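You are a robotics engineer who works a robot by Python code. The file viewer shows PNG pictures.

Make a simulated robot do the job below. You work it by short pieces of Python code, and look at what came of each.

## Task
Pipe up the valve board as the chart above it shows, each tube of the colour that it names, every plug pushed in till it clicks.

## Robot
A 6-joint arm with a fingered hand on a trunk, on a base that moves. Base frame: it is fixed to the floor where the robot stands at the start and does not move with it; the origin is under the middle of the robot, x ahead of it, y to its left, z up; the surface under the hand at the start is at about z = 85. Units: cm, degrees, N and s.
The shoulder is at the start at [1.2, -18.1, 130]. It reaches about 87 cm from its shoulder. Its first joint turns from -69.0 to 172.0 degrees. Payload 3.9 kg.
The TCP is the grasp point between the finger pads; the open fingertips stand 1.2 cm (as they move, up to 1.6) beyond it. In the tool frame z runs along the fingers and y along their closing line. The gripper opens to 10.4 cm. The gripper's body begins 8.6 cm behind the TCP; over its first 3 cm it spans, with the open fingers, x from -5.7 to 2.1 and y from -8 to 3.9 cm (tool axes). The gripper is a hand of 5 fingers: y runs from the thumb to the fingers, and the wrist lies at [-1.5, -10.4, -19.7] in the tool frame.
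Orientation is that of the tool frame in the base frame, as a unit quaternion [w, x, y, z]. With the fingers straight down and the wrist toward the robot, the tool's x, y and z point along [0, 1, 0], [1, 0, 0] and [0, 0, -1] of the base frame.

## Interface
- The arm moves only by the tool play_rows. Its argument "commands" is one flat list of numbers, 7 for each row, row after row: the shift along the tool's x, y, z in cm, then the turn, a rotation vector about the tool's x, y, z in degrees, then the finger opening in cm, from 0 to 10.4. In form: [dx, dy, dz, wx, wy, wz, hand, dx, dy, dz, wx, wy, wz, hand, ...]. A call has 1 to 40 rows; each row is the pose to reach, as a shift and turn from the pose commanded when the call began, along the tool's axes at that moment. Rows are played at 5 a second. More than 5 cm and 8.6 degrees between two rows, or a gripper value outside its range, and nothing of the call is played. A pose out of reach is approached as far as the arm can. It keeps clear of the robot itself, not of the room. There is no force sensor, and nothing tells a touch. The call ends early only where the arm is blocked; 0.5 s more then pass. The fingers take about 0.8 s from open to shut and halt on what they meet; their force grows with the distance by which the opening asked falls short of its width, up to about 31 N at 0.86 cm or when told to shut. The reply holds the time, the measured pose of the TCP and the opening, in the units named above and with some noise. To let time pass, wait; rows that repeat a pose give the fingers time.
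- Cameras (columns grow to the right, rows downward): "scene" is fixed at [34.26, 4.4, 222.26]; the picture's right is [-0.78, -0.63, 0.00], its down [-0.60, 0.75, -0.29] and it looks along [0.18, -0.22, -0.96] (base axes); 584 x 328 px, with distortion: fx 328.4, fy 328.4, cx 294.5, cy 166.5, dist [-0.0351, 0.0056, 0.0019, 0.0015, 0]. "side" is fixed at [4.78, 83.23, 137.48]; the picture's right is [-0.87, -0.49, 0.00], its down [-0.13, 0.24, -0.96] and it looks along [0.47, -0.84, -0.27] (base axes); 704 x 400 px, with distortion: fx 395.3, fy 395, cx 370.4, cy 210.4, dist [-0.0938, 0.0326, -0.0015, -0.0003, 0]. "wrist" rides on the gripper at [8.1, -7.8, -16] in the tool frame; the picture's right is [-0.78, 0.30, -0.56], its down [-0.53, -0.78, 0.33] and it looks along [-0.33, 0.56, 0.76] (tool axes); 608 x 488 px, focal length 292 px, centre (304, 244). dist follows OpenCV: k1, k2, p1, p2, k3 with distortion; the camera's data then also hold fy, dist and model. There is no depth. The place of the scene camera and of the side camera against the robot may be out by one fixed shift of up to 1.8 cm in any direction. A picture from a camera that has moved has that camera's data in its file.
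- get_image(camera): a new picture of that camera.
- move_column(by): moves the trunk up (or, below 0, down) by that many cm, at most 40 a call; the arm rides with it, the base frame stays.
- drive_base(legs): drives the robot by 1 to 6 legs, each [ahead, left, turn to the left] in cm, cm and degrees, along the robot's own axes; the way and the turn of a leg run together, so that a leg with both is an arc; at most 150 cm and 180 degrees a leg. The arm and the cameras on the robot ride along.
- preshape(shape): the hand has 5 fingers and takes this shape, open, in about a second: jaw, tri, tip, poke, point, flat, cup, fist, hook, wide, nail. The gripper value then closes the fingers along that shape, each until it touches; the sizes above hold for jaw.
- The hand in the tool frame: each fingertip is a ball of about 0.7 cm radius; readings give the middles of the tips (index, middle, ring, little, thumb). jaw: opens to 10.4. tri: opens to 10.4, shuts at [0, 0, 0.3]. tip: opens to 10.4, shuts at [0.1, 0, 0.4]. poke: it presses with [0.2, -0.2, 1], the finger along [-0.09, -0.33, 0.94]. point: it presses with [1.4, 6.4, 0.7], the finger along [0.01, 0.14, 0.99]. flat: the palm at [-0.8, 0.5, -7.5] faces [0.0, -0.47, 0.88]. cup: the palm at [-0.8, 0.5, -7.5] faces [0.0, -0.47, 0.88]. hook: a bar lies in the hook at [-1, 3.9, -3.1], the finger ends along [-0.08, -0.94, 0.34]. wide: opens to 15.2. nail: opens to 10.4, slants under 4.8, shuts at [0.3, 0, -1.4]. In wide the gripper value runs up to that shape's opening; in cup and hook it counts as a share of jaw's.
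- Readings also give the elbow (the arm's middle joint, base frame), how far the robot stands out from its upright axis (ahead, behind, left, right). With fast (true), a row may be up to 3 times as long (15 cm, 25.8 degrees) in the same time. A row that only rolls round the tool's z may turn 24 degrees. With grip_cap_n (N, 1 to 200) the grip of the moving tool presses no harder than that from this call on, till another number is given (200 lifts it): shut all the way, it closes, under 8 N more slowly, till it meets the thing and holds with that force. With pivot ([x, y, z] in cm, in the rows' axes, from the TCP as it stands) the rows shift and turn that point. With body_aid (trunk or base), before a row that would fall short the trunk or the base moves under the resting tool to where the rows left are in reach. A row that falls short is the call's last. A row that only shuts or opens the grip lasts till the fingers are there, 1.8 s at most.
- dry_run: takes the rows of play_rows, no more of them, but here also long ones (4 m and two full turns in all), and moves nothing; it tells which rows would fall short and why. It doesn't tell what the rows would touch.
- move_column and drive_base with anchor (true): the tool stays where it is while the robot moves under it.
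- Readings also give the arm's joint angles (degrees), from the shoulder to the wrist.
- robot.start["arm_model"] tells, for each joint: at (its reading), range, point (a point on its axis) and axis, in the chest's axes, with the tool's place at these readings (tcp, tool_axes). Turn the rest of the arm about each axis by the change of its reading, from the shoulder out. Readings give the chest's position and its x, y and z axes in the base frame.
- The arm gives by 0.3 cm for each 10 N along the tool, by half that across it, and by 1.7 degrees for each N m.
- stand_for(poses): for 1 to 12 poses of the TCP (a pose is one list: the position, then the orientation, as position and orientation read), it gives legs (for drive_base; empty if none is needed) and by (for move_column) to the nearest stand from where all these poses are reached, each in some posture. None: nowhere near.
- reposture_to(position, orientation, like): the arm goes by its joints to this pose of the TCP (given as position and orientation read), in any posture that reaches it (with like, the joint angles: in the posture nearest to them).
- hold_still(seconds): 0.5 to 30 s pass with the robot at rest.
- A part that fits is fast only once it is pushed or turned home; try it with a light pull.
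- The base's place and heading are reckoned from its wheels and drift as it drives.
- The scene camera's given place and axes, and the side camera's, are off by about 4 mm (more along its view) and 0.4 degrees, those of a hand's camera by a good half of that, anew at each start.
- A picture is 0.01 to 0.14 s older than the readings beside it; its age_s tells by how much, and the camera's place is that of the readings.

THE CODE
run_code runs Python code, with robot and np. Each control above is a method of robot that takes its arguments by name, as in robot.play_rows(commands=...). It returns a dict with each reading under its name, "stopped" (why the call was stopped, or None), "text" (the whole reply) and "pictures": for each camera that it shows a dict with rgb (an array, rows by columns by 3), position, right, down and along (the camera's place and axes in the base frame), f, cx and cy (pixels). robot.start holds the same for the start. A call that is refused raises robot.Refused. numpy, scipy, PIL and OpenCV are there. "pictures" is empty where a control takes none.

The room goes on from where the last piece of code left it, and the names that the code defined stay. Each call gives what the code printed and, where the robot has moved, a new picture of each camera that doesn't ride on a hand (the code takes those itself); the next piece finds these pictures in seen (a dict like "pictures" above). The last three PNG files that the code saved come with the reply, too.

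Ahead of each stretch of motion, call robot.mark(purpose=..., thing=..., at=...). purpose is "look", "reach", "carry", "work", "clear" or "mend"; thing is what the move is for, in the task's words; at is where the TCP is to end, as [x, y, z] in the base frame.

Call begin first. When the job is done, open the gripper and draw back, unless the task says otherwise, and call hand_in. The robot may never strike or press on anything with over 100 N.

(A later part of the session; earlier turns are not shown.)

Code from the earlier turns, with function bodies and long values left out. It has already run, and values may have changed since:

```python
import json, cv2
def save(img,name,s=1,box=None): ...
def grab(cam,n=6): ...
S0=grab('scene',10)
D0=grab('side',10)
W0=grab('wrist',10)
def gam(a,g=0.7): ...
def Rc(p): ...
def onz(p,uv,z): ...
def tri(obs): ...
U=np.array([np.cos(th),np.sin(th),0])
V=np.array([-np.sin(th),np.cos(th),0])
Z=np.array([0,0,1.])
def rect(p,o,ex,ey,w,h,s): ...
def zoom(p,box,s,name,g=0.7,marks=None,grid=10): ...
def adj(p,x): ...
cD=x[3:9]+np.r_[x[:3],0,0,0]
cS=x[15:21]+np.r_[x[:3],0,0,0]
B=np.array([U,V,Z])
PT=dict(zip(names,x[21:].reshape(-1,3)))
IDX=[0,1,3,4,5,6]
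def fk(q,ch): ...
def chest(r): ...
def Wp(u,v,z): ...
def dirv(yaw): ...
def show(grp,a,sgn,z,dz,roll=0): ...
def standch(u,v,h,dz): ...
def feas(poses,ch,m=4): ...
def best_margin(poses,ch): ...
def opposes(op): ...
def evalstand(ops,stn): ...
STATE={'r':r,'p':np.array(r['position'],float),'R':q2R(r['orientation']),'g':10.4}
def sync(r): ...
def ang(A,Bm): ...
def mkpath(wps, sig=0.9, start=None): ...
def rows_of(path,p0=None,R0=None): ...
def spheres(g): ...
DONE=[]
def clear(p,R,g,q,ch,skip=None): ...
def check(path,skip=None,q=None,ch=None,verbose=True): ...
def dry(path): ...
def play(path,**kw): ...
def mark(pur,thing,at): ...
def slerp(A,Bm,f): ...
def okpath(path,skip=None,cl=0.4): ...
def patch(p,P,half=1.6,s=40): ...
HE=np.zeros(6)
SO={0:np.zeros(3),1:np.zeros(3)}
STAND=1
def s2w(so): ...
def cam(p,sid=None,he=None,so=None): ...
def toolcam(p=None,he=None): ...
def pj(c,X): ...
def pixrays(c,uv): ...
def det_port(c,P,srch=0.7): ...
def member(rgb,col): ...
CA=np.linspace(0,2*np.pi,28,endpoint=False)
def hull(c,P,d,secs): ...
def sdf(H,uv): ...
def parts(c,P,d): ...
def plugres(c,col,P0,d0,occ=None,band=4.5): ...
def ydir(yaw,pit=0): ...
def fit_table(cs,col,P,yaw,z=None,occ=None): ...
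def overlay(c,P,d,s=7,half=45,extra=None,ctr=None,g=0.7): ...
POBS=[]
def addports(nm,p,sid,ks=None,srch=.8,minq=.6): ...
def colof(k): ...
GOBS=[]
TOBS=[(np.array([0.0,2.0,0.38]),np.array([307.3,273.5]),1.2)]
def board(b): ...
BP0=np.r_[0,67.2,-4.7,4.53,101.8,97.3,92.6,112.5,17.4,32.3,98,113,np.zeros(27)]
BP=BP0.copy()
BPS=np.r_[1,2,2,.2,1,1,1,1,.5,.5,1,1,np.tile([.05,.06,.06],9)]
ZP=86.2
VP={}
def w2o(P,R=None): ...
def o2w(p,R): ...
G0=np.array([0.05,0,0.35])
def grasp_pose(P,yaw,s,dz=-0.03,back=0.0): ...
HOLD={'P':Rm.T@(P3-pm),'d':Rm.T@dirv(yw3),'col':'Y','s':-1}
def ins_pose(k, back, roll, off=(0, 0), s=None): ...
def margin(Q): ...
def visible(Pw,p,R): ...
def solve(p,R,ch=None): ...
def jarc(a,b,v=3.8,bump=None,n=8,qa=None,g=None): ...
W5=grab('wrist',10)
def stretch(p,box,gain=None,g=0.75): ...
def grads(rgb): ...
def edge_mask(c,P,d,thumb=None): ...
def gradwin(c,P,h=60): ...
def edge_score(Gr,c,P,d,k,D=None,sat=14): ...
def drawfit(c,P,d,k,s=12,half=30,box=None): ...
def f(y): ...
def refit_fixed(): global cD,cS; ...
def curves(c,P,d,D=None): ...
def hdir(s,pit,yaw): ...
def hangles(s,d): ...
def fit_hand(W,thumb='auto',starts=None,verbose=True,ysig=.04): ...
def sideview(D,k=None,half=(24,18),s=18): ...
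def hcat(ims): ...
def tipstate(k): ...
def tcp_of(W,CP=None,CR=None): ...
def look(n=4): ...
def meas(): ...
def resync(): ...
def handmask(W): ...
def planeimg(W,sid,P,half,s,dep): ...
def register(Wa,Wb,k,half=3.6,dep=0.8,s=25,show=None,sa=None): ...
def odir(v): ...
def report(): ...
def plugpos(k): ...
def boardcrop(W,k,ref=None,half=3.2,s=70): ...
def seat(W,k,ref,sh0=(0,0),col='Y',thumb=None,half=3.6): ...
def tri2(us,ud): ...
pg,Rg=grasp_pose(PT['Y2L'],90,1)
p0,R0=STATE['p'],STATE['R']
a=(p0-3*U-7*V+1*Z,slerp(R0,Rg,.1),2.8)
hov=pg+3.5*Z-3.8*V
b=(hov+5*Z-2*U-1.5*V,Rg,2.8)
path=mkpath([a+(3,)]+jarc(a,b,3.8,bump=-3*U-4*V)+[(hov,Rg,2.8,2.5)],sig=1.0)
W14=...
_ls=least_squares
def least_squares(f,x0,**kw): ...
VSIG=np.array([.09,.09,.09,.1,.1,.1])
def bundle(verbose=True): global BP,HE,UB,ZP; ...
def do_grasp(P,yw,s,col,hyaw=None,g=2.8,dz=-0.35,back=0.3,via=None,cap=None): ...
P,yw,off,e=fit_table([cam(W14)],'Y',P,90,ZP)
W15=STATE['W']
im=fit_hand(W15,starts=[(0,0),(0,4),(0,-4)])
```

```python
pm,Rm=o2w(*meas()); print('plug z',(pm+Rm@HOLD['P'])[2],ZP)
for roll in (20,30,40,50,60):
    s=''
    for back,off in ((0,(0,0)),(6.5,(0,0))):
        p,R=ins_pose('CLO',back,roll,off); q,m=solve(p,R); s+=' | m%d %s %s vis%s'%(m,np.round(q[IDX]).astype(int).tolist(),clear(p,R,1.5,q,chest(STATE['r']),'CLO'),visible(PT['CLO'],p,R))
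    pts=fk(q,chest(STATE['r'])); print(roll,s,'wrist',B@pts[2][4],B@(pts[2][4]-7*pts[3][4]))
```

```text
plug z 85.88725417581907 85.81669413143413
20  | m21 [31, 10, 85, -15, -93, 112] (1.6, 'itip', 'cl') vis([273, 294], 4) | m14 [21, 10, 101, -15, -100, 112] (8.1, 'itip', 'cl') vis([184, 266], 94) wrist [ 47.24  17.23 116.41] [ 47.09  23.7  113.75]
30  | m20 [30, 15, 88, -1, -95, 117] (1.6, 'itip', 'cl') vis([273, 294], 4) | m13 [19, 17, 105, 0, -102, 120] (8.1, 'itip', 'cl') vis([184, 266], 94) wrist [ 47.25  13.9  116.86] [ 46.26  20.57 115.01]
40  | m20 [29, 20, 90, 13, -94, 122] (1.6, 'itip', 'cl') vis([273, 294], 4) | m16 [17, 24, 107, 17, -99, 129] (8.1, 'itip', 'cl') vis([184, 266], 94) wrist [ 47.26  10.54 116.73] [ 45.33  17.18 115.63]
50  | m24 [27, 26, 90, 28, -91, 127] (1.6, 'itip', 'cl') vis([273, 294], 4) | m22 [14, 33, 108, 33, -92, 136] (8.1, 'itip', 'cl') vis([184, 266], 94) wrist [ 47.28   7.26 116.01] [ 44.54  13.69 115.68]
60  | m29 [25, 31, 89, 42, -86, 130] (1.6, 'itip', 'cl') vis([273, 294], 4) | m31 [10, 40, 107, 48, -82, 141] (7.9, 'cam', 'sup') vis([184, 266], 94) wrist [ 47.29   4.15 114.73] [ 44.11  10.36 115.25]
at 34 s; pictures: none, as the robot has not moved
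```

```python
def carry_path(k,roll,back=4.6,off=(0,0),lift=(0,0,6),bump=(-4,0,1),v=3.3):
    pv,Rv=ins_pose(k,back,roll,off); p0,R0=STATE['p'],STATE['R']; a=(p0+B.T@np.array(lift,float),R0,0)
    return mkpath([(p0+2.2*Z,R0,0,1.5),a+(2.8,)]+jarc(a,(pv,Rv,0),v,bump=B.T@np.array(bump,float)),sig=1.0)
NV=[15]
def vname(): NV[0]+=1; return 'W%d'%NV[0]
def handview(W,k,half=(75,45),s=7):
    c=cam(W); tc=toolcam(W); m=pj(tc,HOLD['P']+2*HOLD['d'])[0]; bx=(int(m[0]-half[0]),int(m[1]-half[1]),int(m[0]+half[0]),int(m[1]+half[1]))
    cv=curves(tc,HOLD['P'],HOLD['d'])[0]; ring=PT[k]+.4*(np.cos(CA)[:,None]*V+np.sin(CA)[:,None]*Z)
    return zoom(stretch(W,bx),bx,s,None,grid=20,marks=np.vstack([cv[::2],pj(c,ring[::2])]))
ROLL=40; mark('carry','yellow tube to CLAMP OUT',ins_pose('CLO',0,ROLL)[0])
path=carry_path('CLO',ROLL,lift=(-1.5,0,6))
if okpath(path,'CLO'):
    play(path); W16=STATE['W']; addports(vname(),W16,1); bundle(); fit_hand(W16,starts=[(0,0),(-6,0),(0,5),(0,-5)]); tipstate('CLO')
    save(hcat([gam(W16['rgb']).astype(np.uint8),handview(W16,'CLO',(85,45),6)]),'a.png')
```

```text
rows 20 ikerr 0.00 margin 17 maxdq 9 clear (1.2, 'lpip', 'table', 0) q [20, 23, 102, 16, -98, 126]
t 38.3 uvz [60.91 12.64 97.62] err [ 0.12 -0.11 -0.13] (reply [ 0.04  0.08 -0.12] ) rot 0.4 grip 0.01 tips [0.16, 0.24, 0.42] [0.07, -0.62, 0.31] q [20, 22, 103, 15, -98, 127] 
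W16 1B(-0.06,0.13 q0.88 n140) 2B(-0.04,0.10 q0.84 n152) 1A(-0.07,0.04 q0.91 n305) CLO(-0.12,0.12 q0.77 n128)
rms 0.35 HE [-0.15  0.03  0.23  0.04 -0.1  -0.12] sd [0.06 0.05 0.06 0.1  0.09 0.08] board [  0.22  67.36  -4.56   4.61 101.47  96.96  92.25 112.17  17.54  32.55  97.59 112.62   0.06] SO [0.04, -0.12, 0.04] ZP 85.80 lastVP [ 0.01  0.04 -0.01  0.04 -0.04 -0.02] viewrms [0.5, 0.3, 0.3, 0.4]
  fit -41.2 [ 0.31 -0.71 -1.39] pitch 48.0 yaw 19.1 tip [0.81 0.29 1.45]
  fit -25.4 [ 0.41 -0.19 -0.11] pitch 10.4 yaw 7.4 tip [2.65 0.21 1.93]
  fit -21.7 [ 0.56 -0.15  0.02] pitch -0.1 yaw 7.7 tip [3.13 0.26 1.62]
tip rel port (in,left,up) [-4.86 -0.11 -0.78] gap face-mouth 5.94 dir yaw 11.2 pitch -42.9
at 38 s; pictures: scene, side, a.png
```

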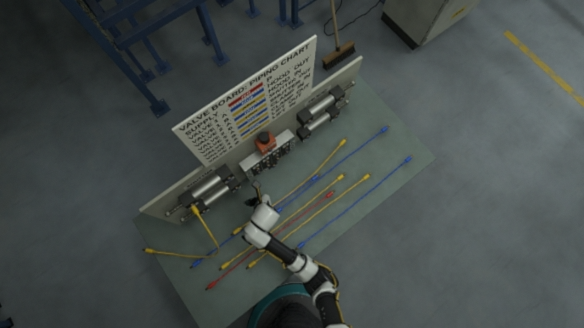

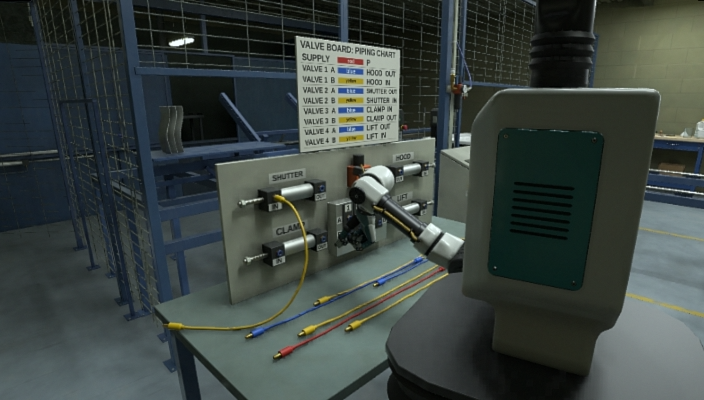

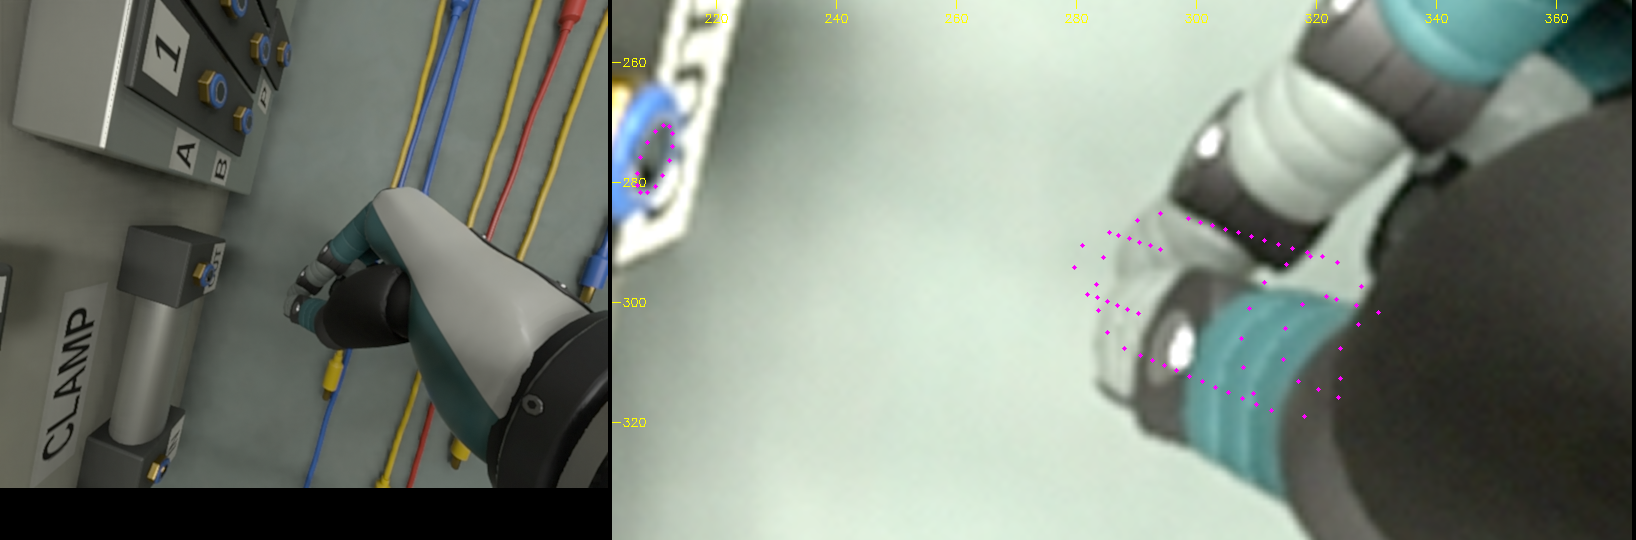

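```python
print(STATE['r']['text'])
c=cam(W16); Pg=onz(c,(333,373),ZP); P,yw,off,e=fit_table([c],'Y',Pg,90,ZP); print(B@P,yw,off,e)
S=grab('scene',8); Sa=adj(S,cS)
def top(c,u,v,hu,hv,s,z=None):
    im=gam(rect(c,Wp(u+hu,v+hv,z or ZP),-V,-U,2*hv,2*hu,s)).astype(np.uint8).copy(); st_=5 if hv>12 else 2
    for k in range(int(np.ceil((v-hv)/st_))*st_,int(v+hv),st_): X=int((v+hv-k)*s); cv2.line(im,(X,0),(X,7),(255,255,0),1); cv2.putText(im,str(k),(X-8,20),0,.4,(255,255,0),1)
    for k in range(int(np.ceil((u-hu)/st_))*st_,int(u+hu),st_): Y=int((u+hu-k)*s); cv2.line(im,(0,Y),(7,Y),(255,255,0),1); cv2.putText(im,str(k),(9,Y+4),0,.4,(255,255,0),1)
    return im
save(hcat([top(c,56,21,6,8,45),overlay(c,P,dirv(yw),7,38)]),'a.png'); save(top(Sa,53,-3,27,65,11),'b.png')
```

```text
clock: 38.3
position: [62.13, -2.17, 97.63]
orientation: [-0.294, 0.884, -0.206, 0.299]
grip_width: 0.01
shape: tip
fingertips: [[0.16, 0.24, 0.42], [-0.94, -0.36, -4.83], [-2.47, -0.74, -5.63], [-3.6, -0.78, -6.3], [0.07, -0.62, 0.31]]
joint angles: [20.3, 22.3, 0.0, 103.1, 14.9, -98.3, 126.6]
elbow: [22.98, 3.5, 102.26]
joints allow a turn about the tool's z of: [50.0, -100.0]
trunk travel left (down, up): [-40.3, 5.5]
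robot x, y, heading: [8.78, 34.23, -0.4]
stands out: [55.3, 29.4, 28.4, 43.6]
chest position: [5.99, 33.87, 129.95]
chest axes: [[0.9999, -0.0044, -0.0098], [0.0044, 1.0, 0.0029], [0.0098, -0.0029, 0.9999]]
[56.53 22.93 85.8 ] 88.43415346293844 0.3474475343185024 0.14463260929590555
at 38 s; pictures: a.png, b.png
```

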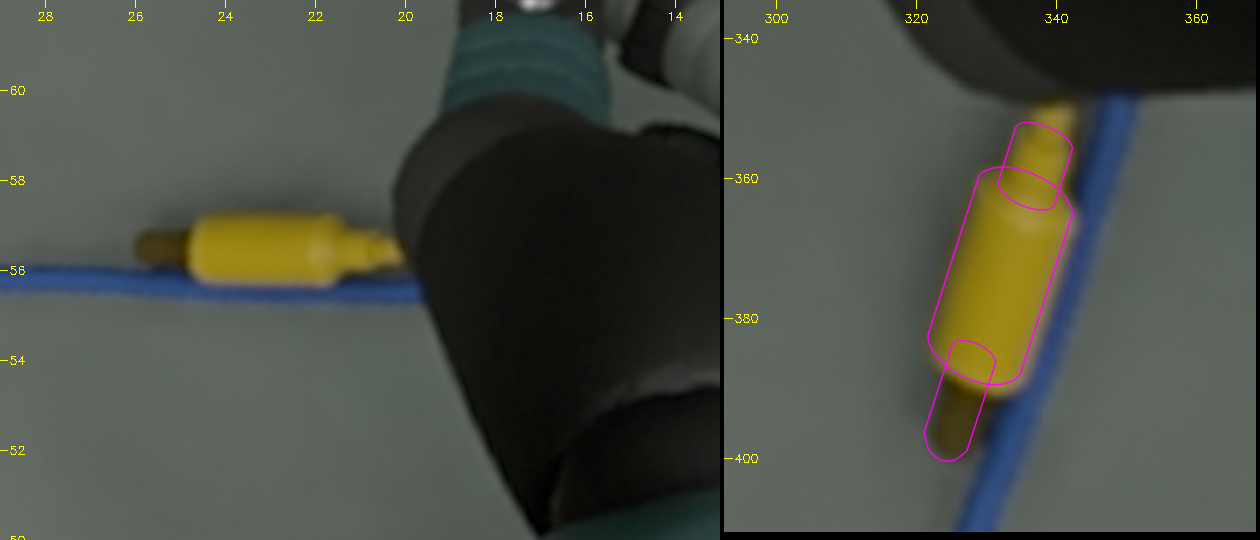

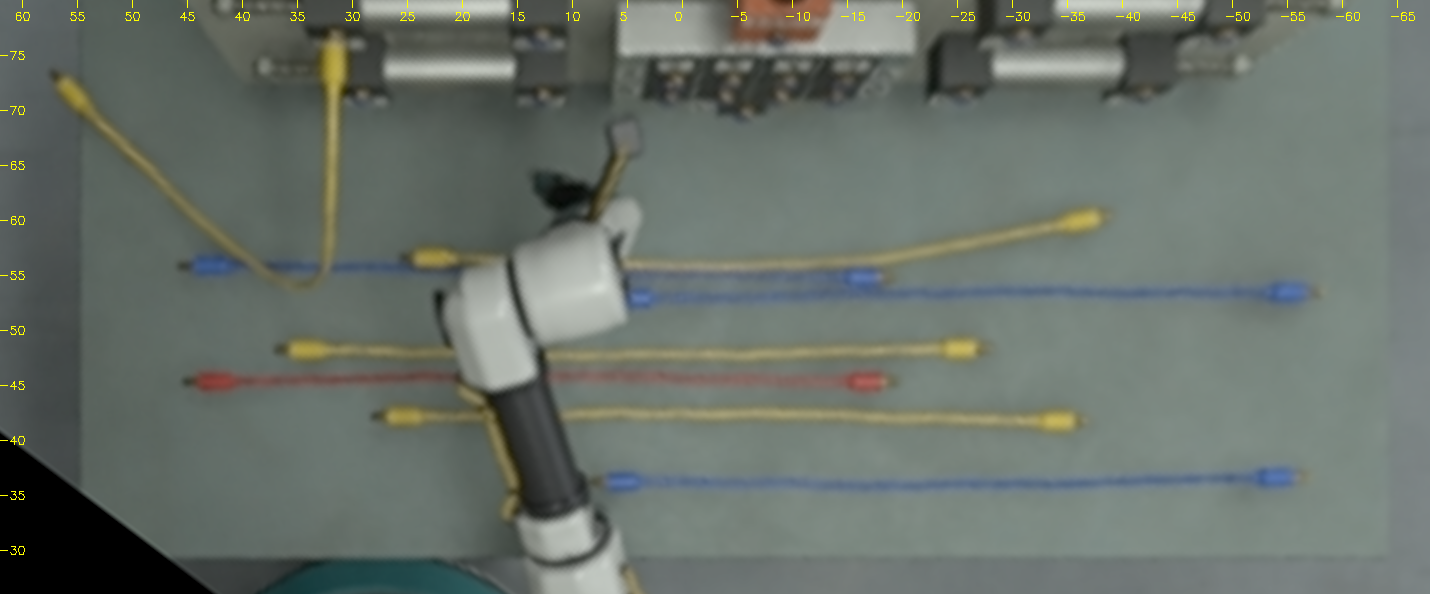

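```python
mark('mend','dropped plug of the second yellow tube',P)
HOLD.update(P=G0.copy(),d=hdir(1,0,0),s=1)
resync(); pg,Rg=grasp_pose(P+0.15*V,88.5,1,dz=0.85,back=0.2)
p0,R0=STATE['p'],STATE['R']; b=(pg+5*Z-2.5*V-0.5*U,Rg,2.8)
path=mkpath(jarc((p0,R0,0),b,3.6,bump=-2.5*U)+[(pg+1.2*Z,Rg,2.8,2.2),(pg,Rg,2.8,1.0),(pg+0.3*U,Rg,2.8,0.4),(pg+3.2*U,Rg,2.8,0.9)],sig=0.7)
if okpath(path):
    play(path); W=STATE['W']; c=cam(W); P2,yw2,off,e=fit_table([c],'Y',P+2.5*U,88,ZP); print(B@P2,yw2,off,e); save(hcat([top(c,58,22,6,8,45),overlay(c,P2,dirv(yw2),6,45)]),'a.png')
```

```text
rows 23 ikerr 0.01 margin 18 maxdq 8 clear (2.4, 'lpip', 'table', 18) q [13, 18, 91, 35, -59, 24]
t 43.4 uvz [59.56 23.   87.2 ] err [-0.11  0.23  0.27] (reply [-0.1   0.19  0.02] ) rot 0.2 grip 2.86 tips [-0.03, 2.09, 0.43] [0.11, -2.18, 0.29] q [13, 17, 92, 34, -60, 25] 
[58.78 23.8  85.8 ] 94.23170869856153 -1.3375585735978233 0.38722585950673477
at 43 s; pictures: scene, side, a.png
```

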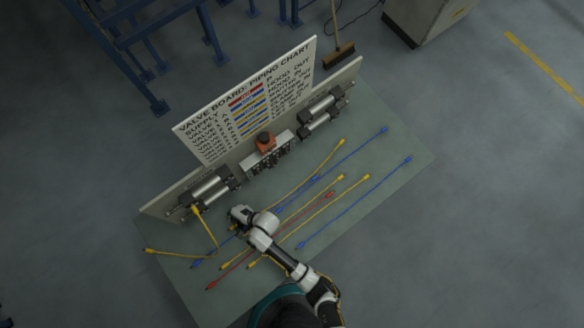

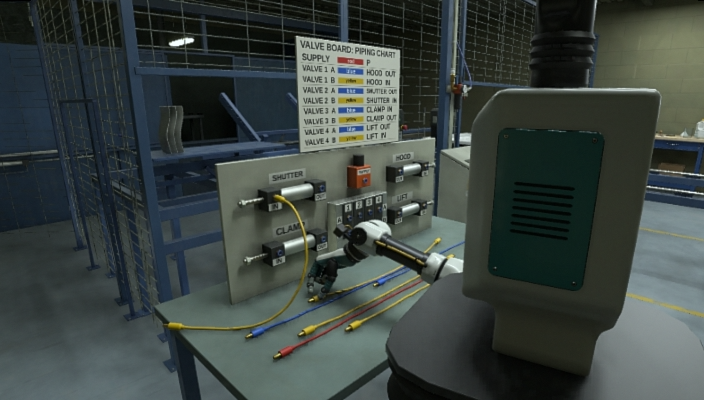

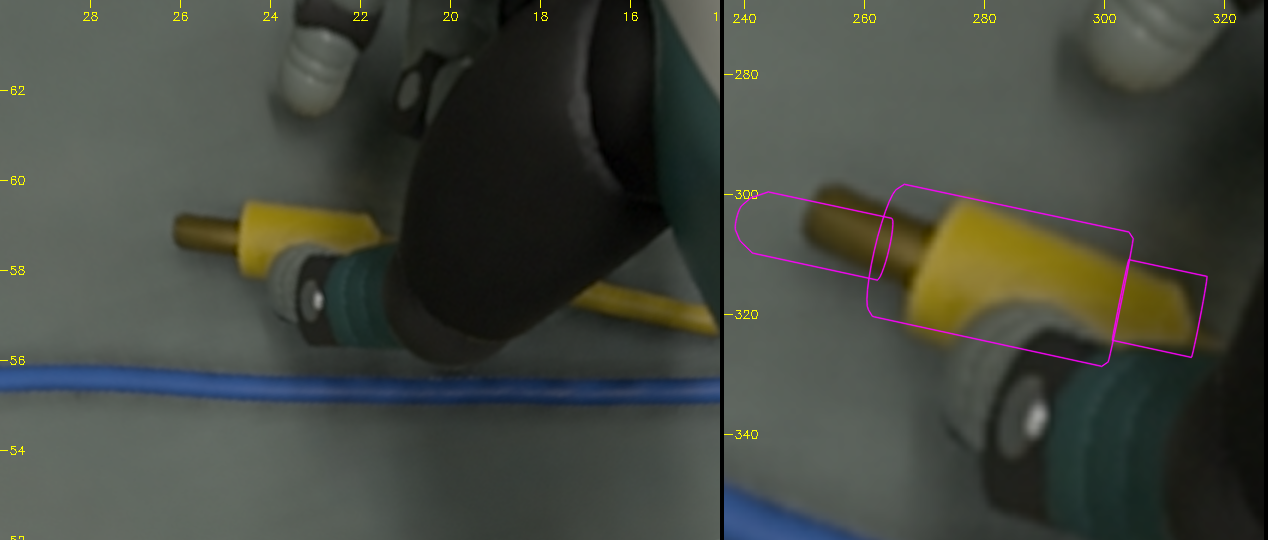

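```python
OPENHAND=np.array([(608,290),(410,183),(372,190),(338,218),(326,275),(322,322),(300,321),(288,314),(276,319),(272,335),(281,355),(310,368),(340,384),(408,356),(425,418),(490,468),(490,488),(608,488)],np.float32)
def occ_hand(uv): return np.array([cv2.pointPolygonTest(OPENHAND,(float(a),float(b)),True)>-1.5 for a,b in uv])
P2,yw2,off,e=fit_table([c],'Y',Wp(58.56,23.3,ZP),83.5,ZP,occ_hand); print(B@P2,yw2,off,e)
resync(); pg,Rg=grasp_pose(P2,yw2,1,dz=-0.1,back=0.2); p0=STATE['p']
path=mkpath([(np.r_[pg[:2],p0[2]-0.1],Rg,2.8,0.8),(pg,Rg,2.8,0.7)],sig=0.5)
if okpath(path):
    play(path+[(pg,Rg,2.2),(pg,Rg,0)]); print(STATE['r']['text'][:420])
    HOLD.update(P=G0+0.2*hdir(1,0,0),d=hdir(1,0,0),col='Y',s=1); save(fit_hand(STATE['W'],starts=[(0,0),(0,4),(0,-4)]),'a.png')
```

```text
[58.56 23.17 85.8 ] 84.65436971753883 1.0157648780921158 0.19141243673186176
rows 5 ikerr 0.00 margin 39 maxdq 3 clear (1.4, 'lpip', 'table', 4) q [10, 16, 94, 30, -57, 29]
t 45.8 uvz [58.43 22.79 86.09] err [-0.04 -0.06  0.11] (reply [-0.12 -0.07 -0.01] ) rot 0.4 grip 1.73 tips [0.12, 1.28, 0.2] [0.15, -1.27, 0.13] q [10, 16, 94, 29, -58, 29] 
clock: 45.8
position: [62.11, 8.1, 85.97]
orientation: [-0.157, 0.784, 0.557, 0.226]
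grip_width: 1.73
shape: tip
fingertips: [[0.12, 1.28, 0.2], [-0.78, -0.45, -5.48], [-2.32, -0.68, -6.26], [-3.54, -0.68, -6.87], [0.15, -1.27, 0.13]]
joint angles: [9.7, 16.0, 0.0, 94.5, 28.8, -57.5, 28.9]
elbow: [17.89, 7.28, 98.97]
joints allow a turn about the tool's z of: [140.0, -100.0]
trunk travel left (down, up): [-40.3, 5.5]
  fit -84.8 [ 0.38 -0.03  0.26] pitch 1.2 yaw 2.4 tip [2.93 0.1  1.93]
  fit -84.8 [ 0.38 -0.02  0.27] pitch 1.1 yaw 2.4 tip [2.93 0.1  1.94]
  fit -82.6 [ 0.38 -0.02  0.28] pitch 0.3 yaw 2.1 tip [2.96 0.09 1.91]
at 46 s; pictures: scene, side, a.png
```

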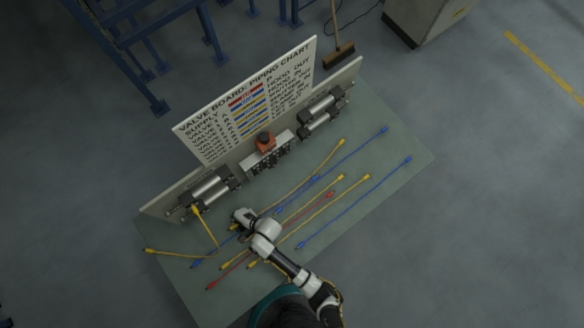

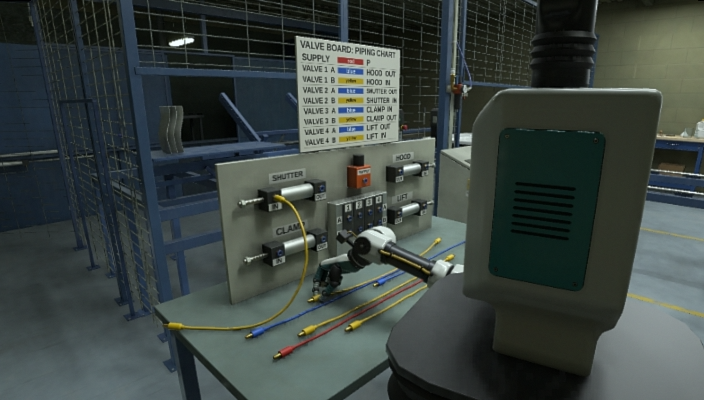

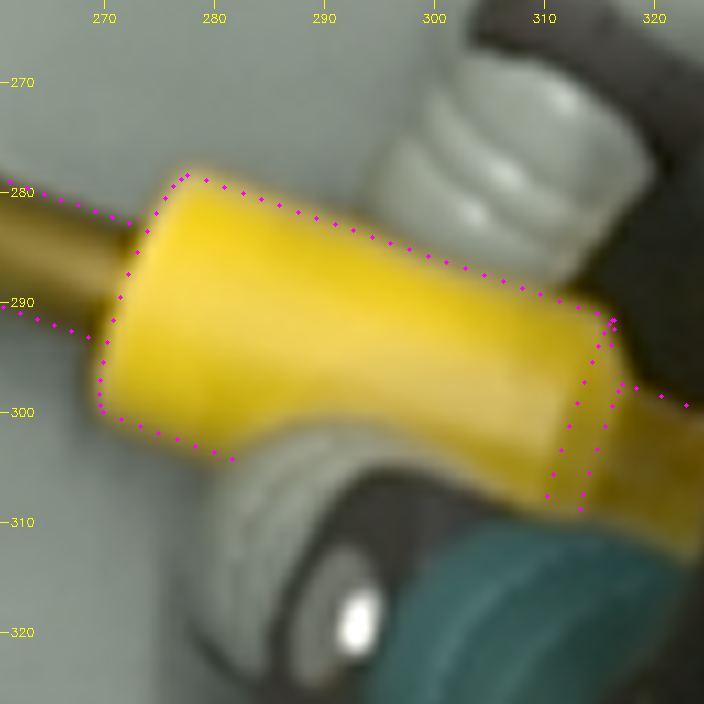

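```python
def carry_path(k,roll,back=4.6,off=(0,0),lift=(0,0,6),bump=(-4,0,1),v=3.3):
    pv,Rv=ins_pose(k,back,roll,off); p0,R0=STATE['p'],STATE['R']; a=(p0+B.T@np.array(lift,float),R0,0)
    return mkpath([(p0+1.8*Z,R0,0,1.0),a+(2.5,)]+jarc(a,(pv,Rv,0),v,bump=B.T@np.array(bump,float)),sig=1.0)
mark('carry','yellow tube to CLAMP OUT',ins_pose('CLO',0,ROLL)[0])
path=carry_path('CLO',ROLL,back=3.6,lift=(0,0,6),bump=(-2,0,1))
if okpath(path,'CLO'):
    play(path); W17=STATE['W']; addports(vname(),W17,1); bundle(); fit_hand(W17,starts=[(0,0),(-6,0),(0,5),(0,-5)]); tipstate('CLO')
    save(hcat([gam(W17['rgb']).astype(np.uint8),handview(W17,'CLO',(75,45),6)]),'a.png')
```

```text
rows 20 ikerr 0.01 margin 21 maxdq 8 clear (1.5, 'lpip', 'table', 0) q [20, 23, 101, 16, -94, 125]
t 50.2 uvz [61.83 12.88 97.43] err [ 0.02 -0.11 -0.14] (reply [ 0.04 -0.24 -0.12] ) rot 0.4 grip 1.63 tips [0.13, 1.18, 0.29] [0.26, -1.21, 0.12] q [20, 23, 102, 15, -94, 125] 
W17 1B(0.18,0.06 q0.85 n135) 2B(0.18,0.06 q0.83 n149) 1A(0.17,0.01 q0.91 n294) CLO(0.21,0.03 q0.75 n124)
rms 0.36 HE [-0.15  0.    0.23  0.04 -0.1  -0.12] sd [0.06 0.05 0.06 0.09 0.09 0.08] board [  0.22  67.39  -4.53   4.61 101.47  96.97  92.25 112.18  17.54  32.54  97.6  112.63   0.06] SO [0.05, -0.12, 0.01] ZP 85.81 lastVP [ 0.02 -0.11  0.02 -0.02 -0.03 -0.02] viewrms [0.2, 0.3, 0.4, 0.4]
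  fit -78.9 [0.31 0.01 0.64] pitch -2.5 yaw -0.4 tip [ 2.97 -0.02  2.14]
  fit -78.9 [0.31 0.01 0.65] pitch -2.6 yaw -0.5 tip [ 2.97 -0.02  2.14]
  fit -78.9 [0.31 0.01 0.64] pitch -2.5 yaw -0.4 tip [ 2.97 -0.02  2.14]
tip rel port (in,left,up) [-1.75  0.07 -0.18] gap face-mouth 3.44 dir yaw 0.1 pitch 4.8
at 50 s; pictures: scene, side, a.png
```

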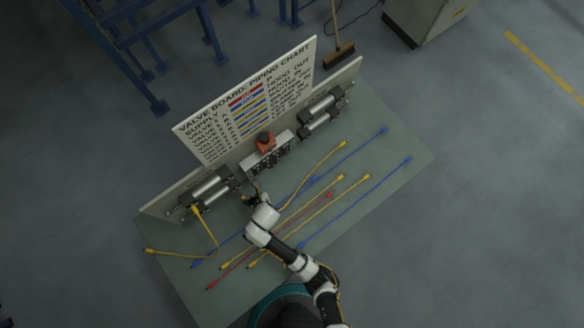

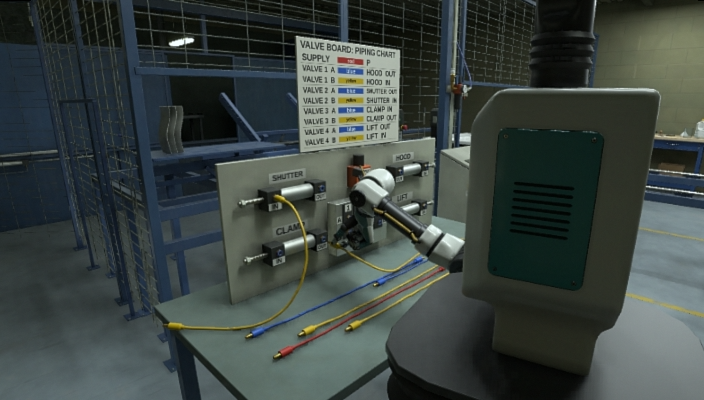

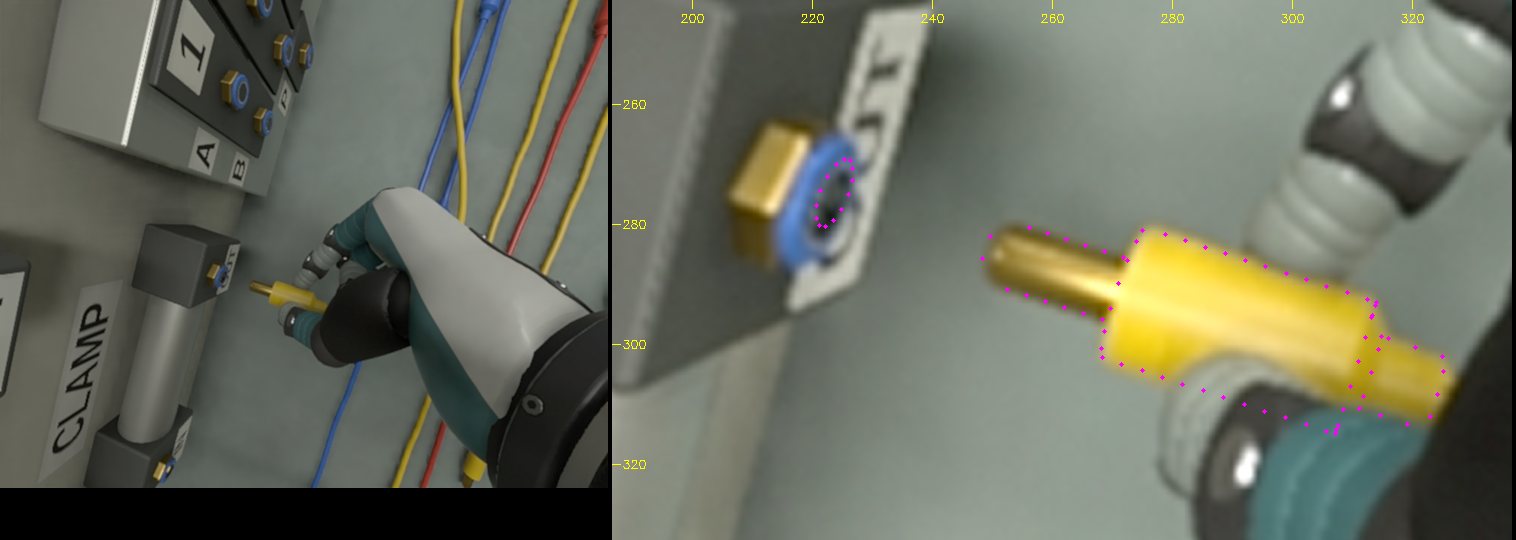

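```python
def vpof(W):
    for o in POBS[::-1]:
        if o[1] is W: return VP.get(o[0],np.zeros(6))
    return np.zeros(6)
def wcam(W=None):
    W=STATE['W'] if W is None else W; return cam(W,he=HE+vpof(W))
def meas():
    c=wcam(); t=toolcam(); R=Rc(c).T@Rc(t); return w2o(c['position']-R@t['position'],R)
tipstate('CLO'); D=grab('side',12); save(sideview(D,'CLO',(22,15),26),'a.png')
```

```text
tip rel port (in,left,up) [-1.74 -0.05 -0.22] gap face-mouth 3.43 dir yaw 0.1 pitch 4.7
at 50 s; pictures: a.png
```

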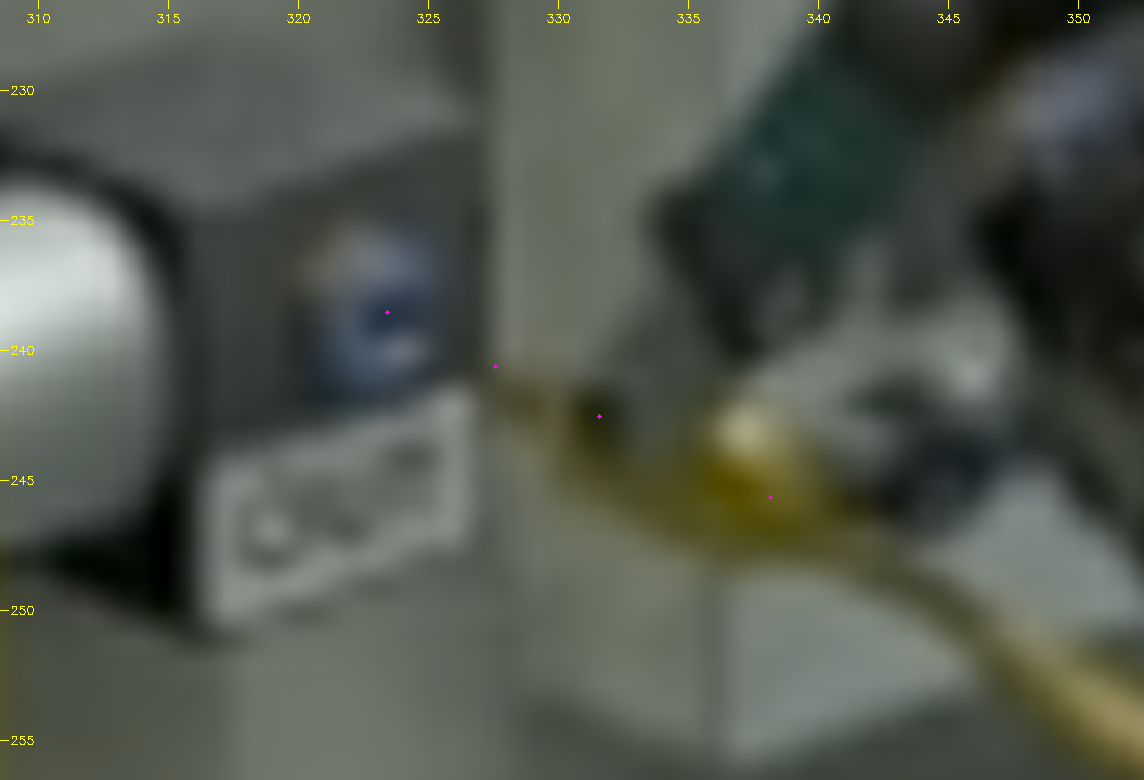

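```python
d_old=hdir(1,1.2,2.4); HOLD['d']=(HOLD['d']+d_old)/np.linalg.norm(HOLD['d']+d_old); tipstate('CLO')
mark('work','push the plug into CLAMP OUT',ins_pose('CLO',0,ROLL)[0])
def line_in(k,roll,gaps,off=(0,0),sync_=True):
    if sync_: resync()
    return [ins_pose(k,g,roll,off)+(0,) for g in gaps]
path=line_in('CLO',ROLL,[3.0,2.4,1.9,1.45,1.05,0.75])
if okpath(path,'CLO'):
    play(path); W18=STATE['W']; fit_hand(W18,starts=[(0,0),(-4,0),(4,0)]); tipstate('CLO'); D=grab('side',10)
    save(hcat([handview(W18,'CLO',(60,42),7),sideview(D,'CLO',(18,14),21)]),'a.png')
```

```text
tip rel port (in,left,up) [-1.73 -0.05 -0.34] gap face-mouth 3.43 dir yaw 0.2 pitch 2.4
rows 6 ikerr 0.01 margin 18 maxdq 3 clear (2.4, 'itip', 'cl', 5) q [27, 21, 93, 15, -95, 122]
t 52.0 uvz [64.7  12.81 97.66] err [ 0.17 -0.02 -0.23] (reply [ 0.09  0.14 -0.18] ) rot 0.3 grip 0.11 tips [0.13, 0.91, 0.5] [0.01, -0.82, 0.25] q [27, 21, 93, 14, -95, 122] 
  fit -29.1 [0.45 0.06 1.39] pitch -25.1 yaw -3.6 tip [ 3.47 -0.13  1.76]
  fit -26.1 [0.19 0.07 1.16] pitch -0.3 yaw 4.5 tip [2.78 0.31 2.75]
  fit -23.2 [0.23 0.11 1.07] pitch -2.0 yaw 6.6 tip [2.85 0.47 2.58]
tip rel port (in,left,up) [ 1.35 -0.33  0.43] gap face-mouth 0.19 dir yaw -12.0 pitch 21.0
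at 52 s; pictures: scene, side, a.png
```

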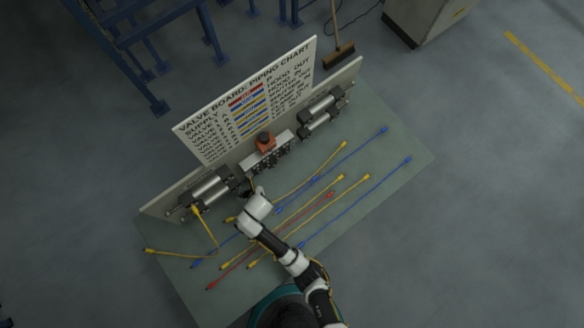

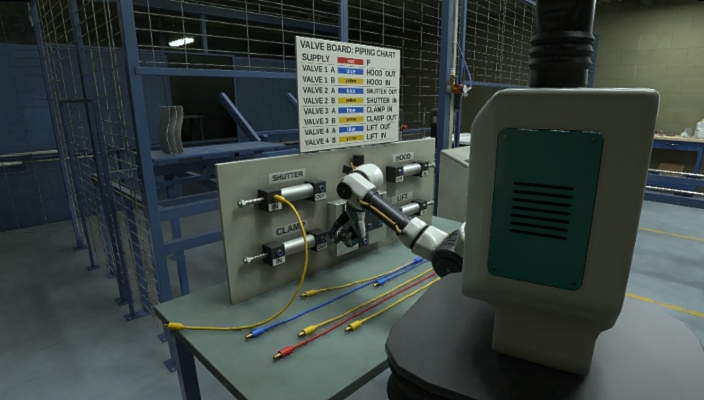

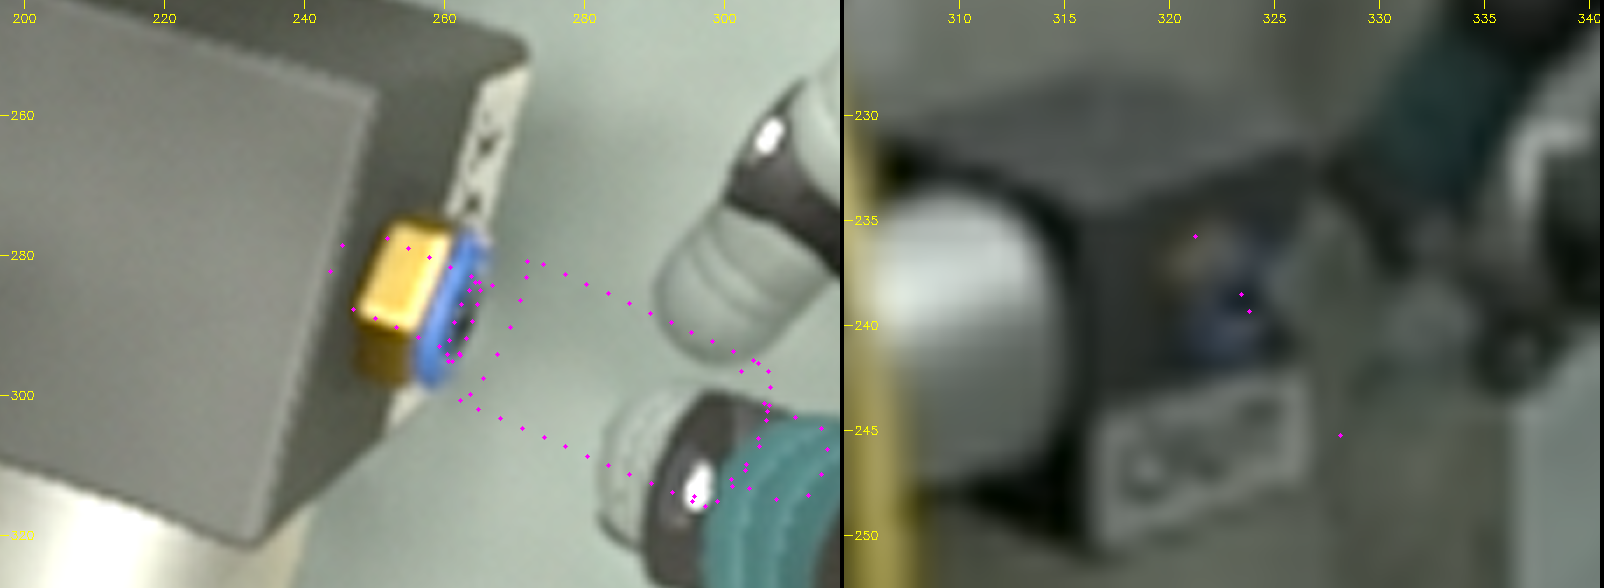

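```python
S=grab('scene',8); Sa=adj(S,cS); D=grab('side',8); Da=adj(D,cD); W=look(6)
save(top(Sa,53,-3,27,65,11),'b.png'); save(hcat([gam(W['rgb']).astype(np.uint8),zoom(Da,(280,255,400,325),7,None,grid=20)]),'a.png'); print(STATE['r']['fingertips'])
```

```text
[[0.13, 0.91, 0.5], [-0.9, -0.39, -4.71], [-2.44, -0.74, -5.63], [-3.63, -0.81, -6.26], [0.01, -0.82, 0.25]]
at 52 s; pictures: b.png, a.png
```

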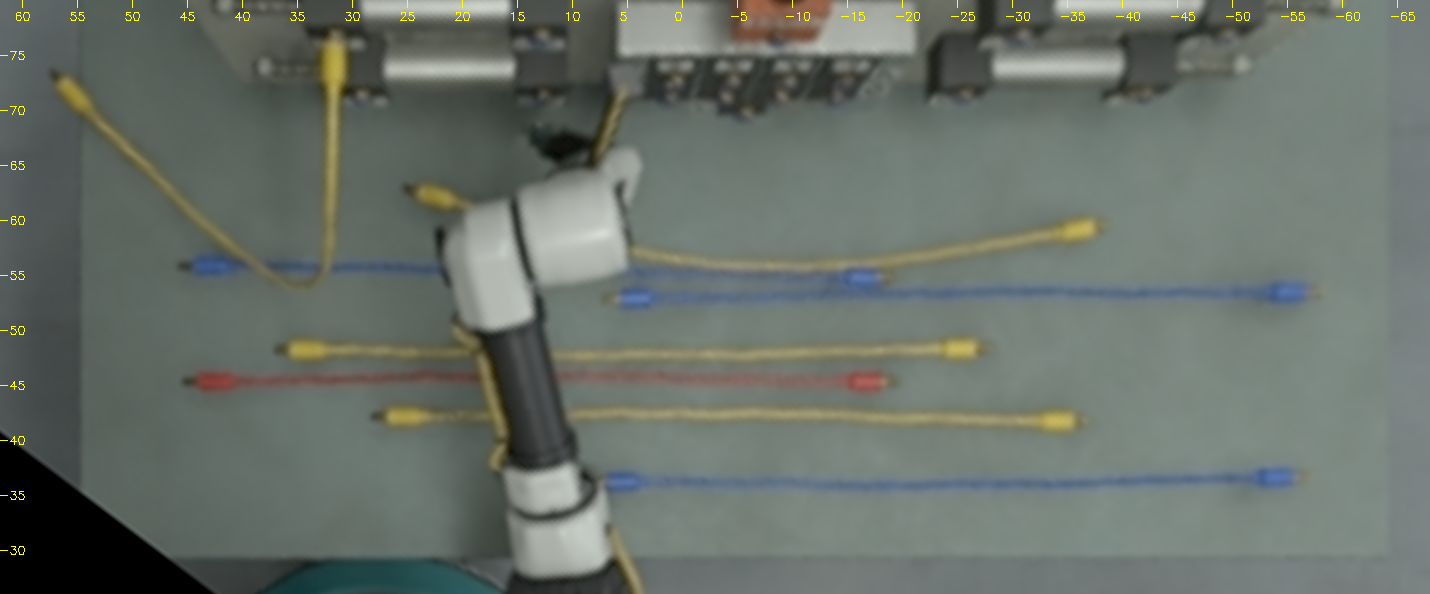

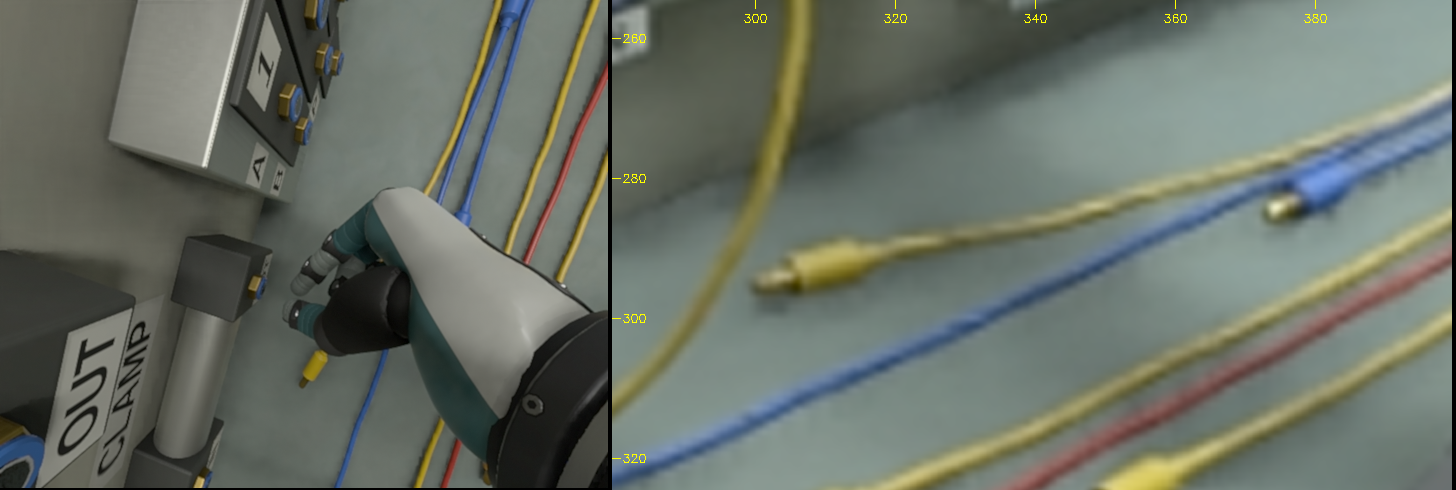

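```python
c=cam(W); P,yw,off,e=fit_table([c],'Y',onz(c,(315,366),ZP),73,ZP,occ_hand); print(B@P,yw,off,e)
mark('mend','dropped plug of the second yellow tube',P)
HOLD.update(P=G0.copy(),d=hdir(1,0,0),s=1)
r=robot.preshape(shape='nail'); STATE['r']=r; STATE['g']=10.4; print(r['fingertips'],r['grip_width']); look(2); resync()
pg,Rg=grasp_pose(P,yw,1,dz=0,back=0); hov=pg+3.0*Z-3.0*dirv(yw)
p0,R0=STATE['p'],STATE['R']; a=(p0-3*U,R0,7); b=(hov+3*Z-2*U-1*V,Rg,2.8)
path=mkpath([a+(2.5,)]+jarc(a,b,3.6,bump=-1.5*U)+[(hov,Rg,2.6,2.2)],sig=0.9)
if okpath(path):
    play(path); W=STATE['W']; D=grab('side',10); print(STATE['r']['fingertips'])
    save(hcat([zoom(stretch(W,(230,210,380,370)),(230,210,380,370),5,None,grid=20),zoom(adj(D,cD),(290,235,360,305),11,None,grid=20)]),'a.png')
```

```text
[61.91 22.88 85.81] 62.93500288145433 0.11622842001414546 0.13380324556911666
[[-0.02, 5.48, 0.34], [-0.9, -0.39, -4.71], [-2.47, -0.7, -5.52], [-3.63, -0.81, -6.26], [0.04, -5.68, 0.15]] 9.59
rows 16 ikerr 0.01 margin 20 maxdq 8 clear (2.6, 'ttip', 'cl', 0) q [10, 12, 97, 7, -59, 54]
t 56.6 uvz [60.29 20.21 89.34] err [-0.08  0.09  0.26] (reply [-0.29  0.09  0.26] ) rot 0.1 grip 2.76 tips [0.27, 1.98, -1.42] [0.2, -2.22, -1.5] q [10, 12, 98, 6, -60, 54] 
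[[0.27, 1.98, -1.42], [-0.9, -0.39, -4.71], [-2.47, -0.7, -5.52], [-3.63, -0.81, -6.26], [0.2, -2.22, -1.5]]
at 57 s; pictures: scene, side, a.png
```

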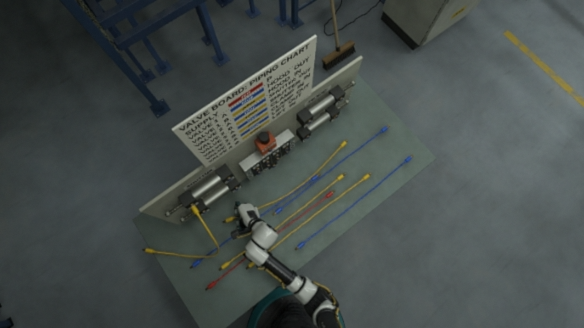

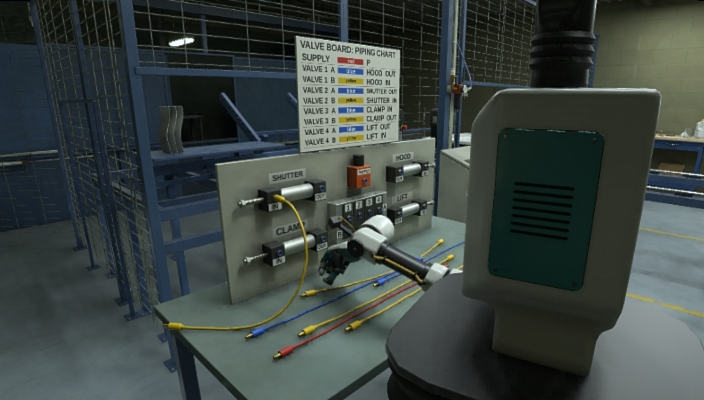

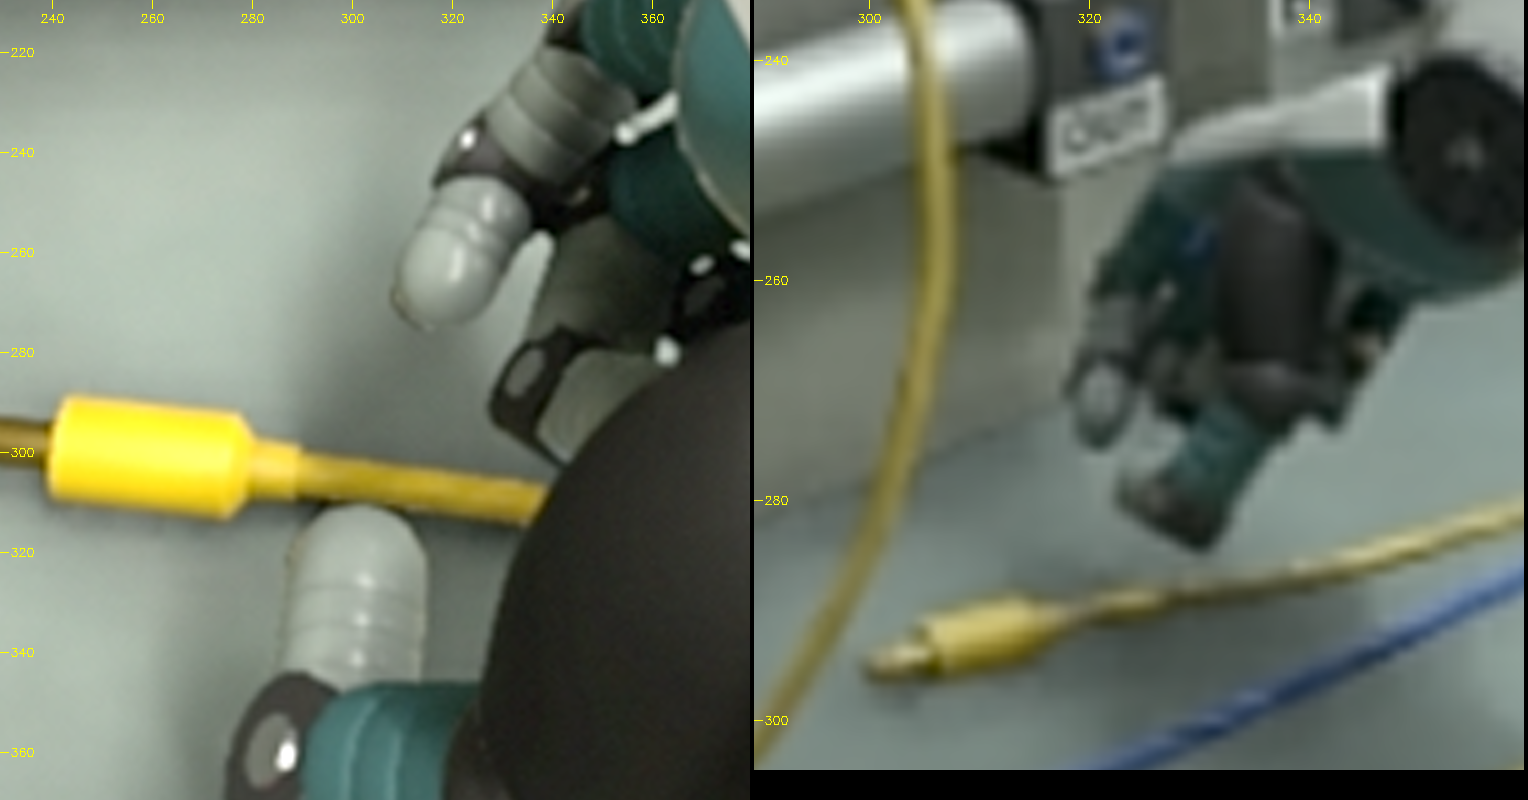

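```python
tc=toolcam()
def onx(uv,x):
    d=pixrays(tc,np.array([uv],float))[0]; return tc['position']+d*(x-tc['position'][0])/d[0]
print('thumb IP nail',[onx((283.5,360),x) for x in (.8,1.1)],'index DIP',[onx((323,239),x) for x in (.9,1.2)],'middle DIP',[onx((335,283),x) for x in (-.4,-.1)])
print('tip shape thumb IP',[onx((287.5,336.5),x) for x in (.7,1.0)])
print('tips px',pj(tc,np.array(STATE['r']['fingertips'])[[0,4]]))
c=cam(W); P,yw,off,e=fit_table([c],'Y',P,70,ZP); print(B@P,yw,off,e)
bx=(275,245,345,350); zoom(stretch(look(12),bx),bx,11,'a.png',grid=10,g=1.0);
```

```text
thumb IP nail [array([ 0.8 , -4.43, -2.05]), array([ 1.1 , -4.57, -2.62])] index DIP [array([ 0.9 ,  3.41, -2.13]), array([ 1.2 ,  2.94, -2.71])] middle DIP [array([-0.4 ,  0.59, -2.88]), array([-0.1 ,  0.29, -3.34])]
tip shape thumb IP [array([ 0.7 , -3.08, -1.44]), array([ 1.  , -3.28, -2.02])]
tips px [[318.01 264.91]
 [300.03 325.64]]
[62.11 22.81 85.81] 74.64500698587344 1.0281516303335971 0.16321515346136703
at 57 s; pictures: a.png
```

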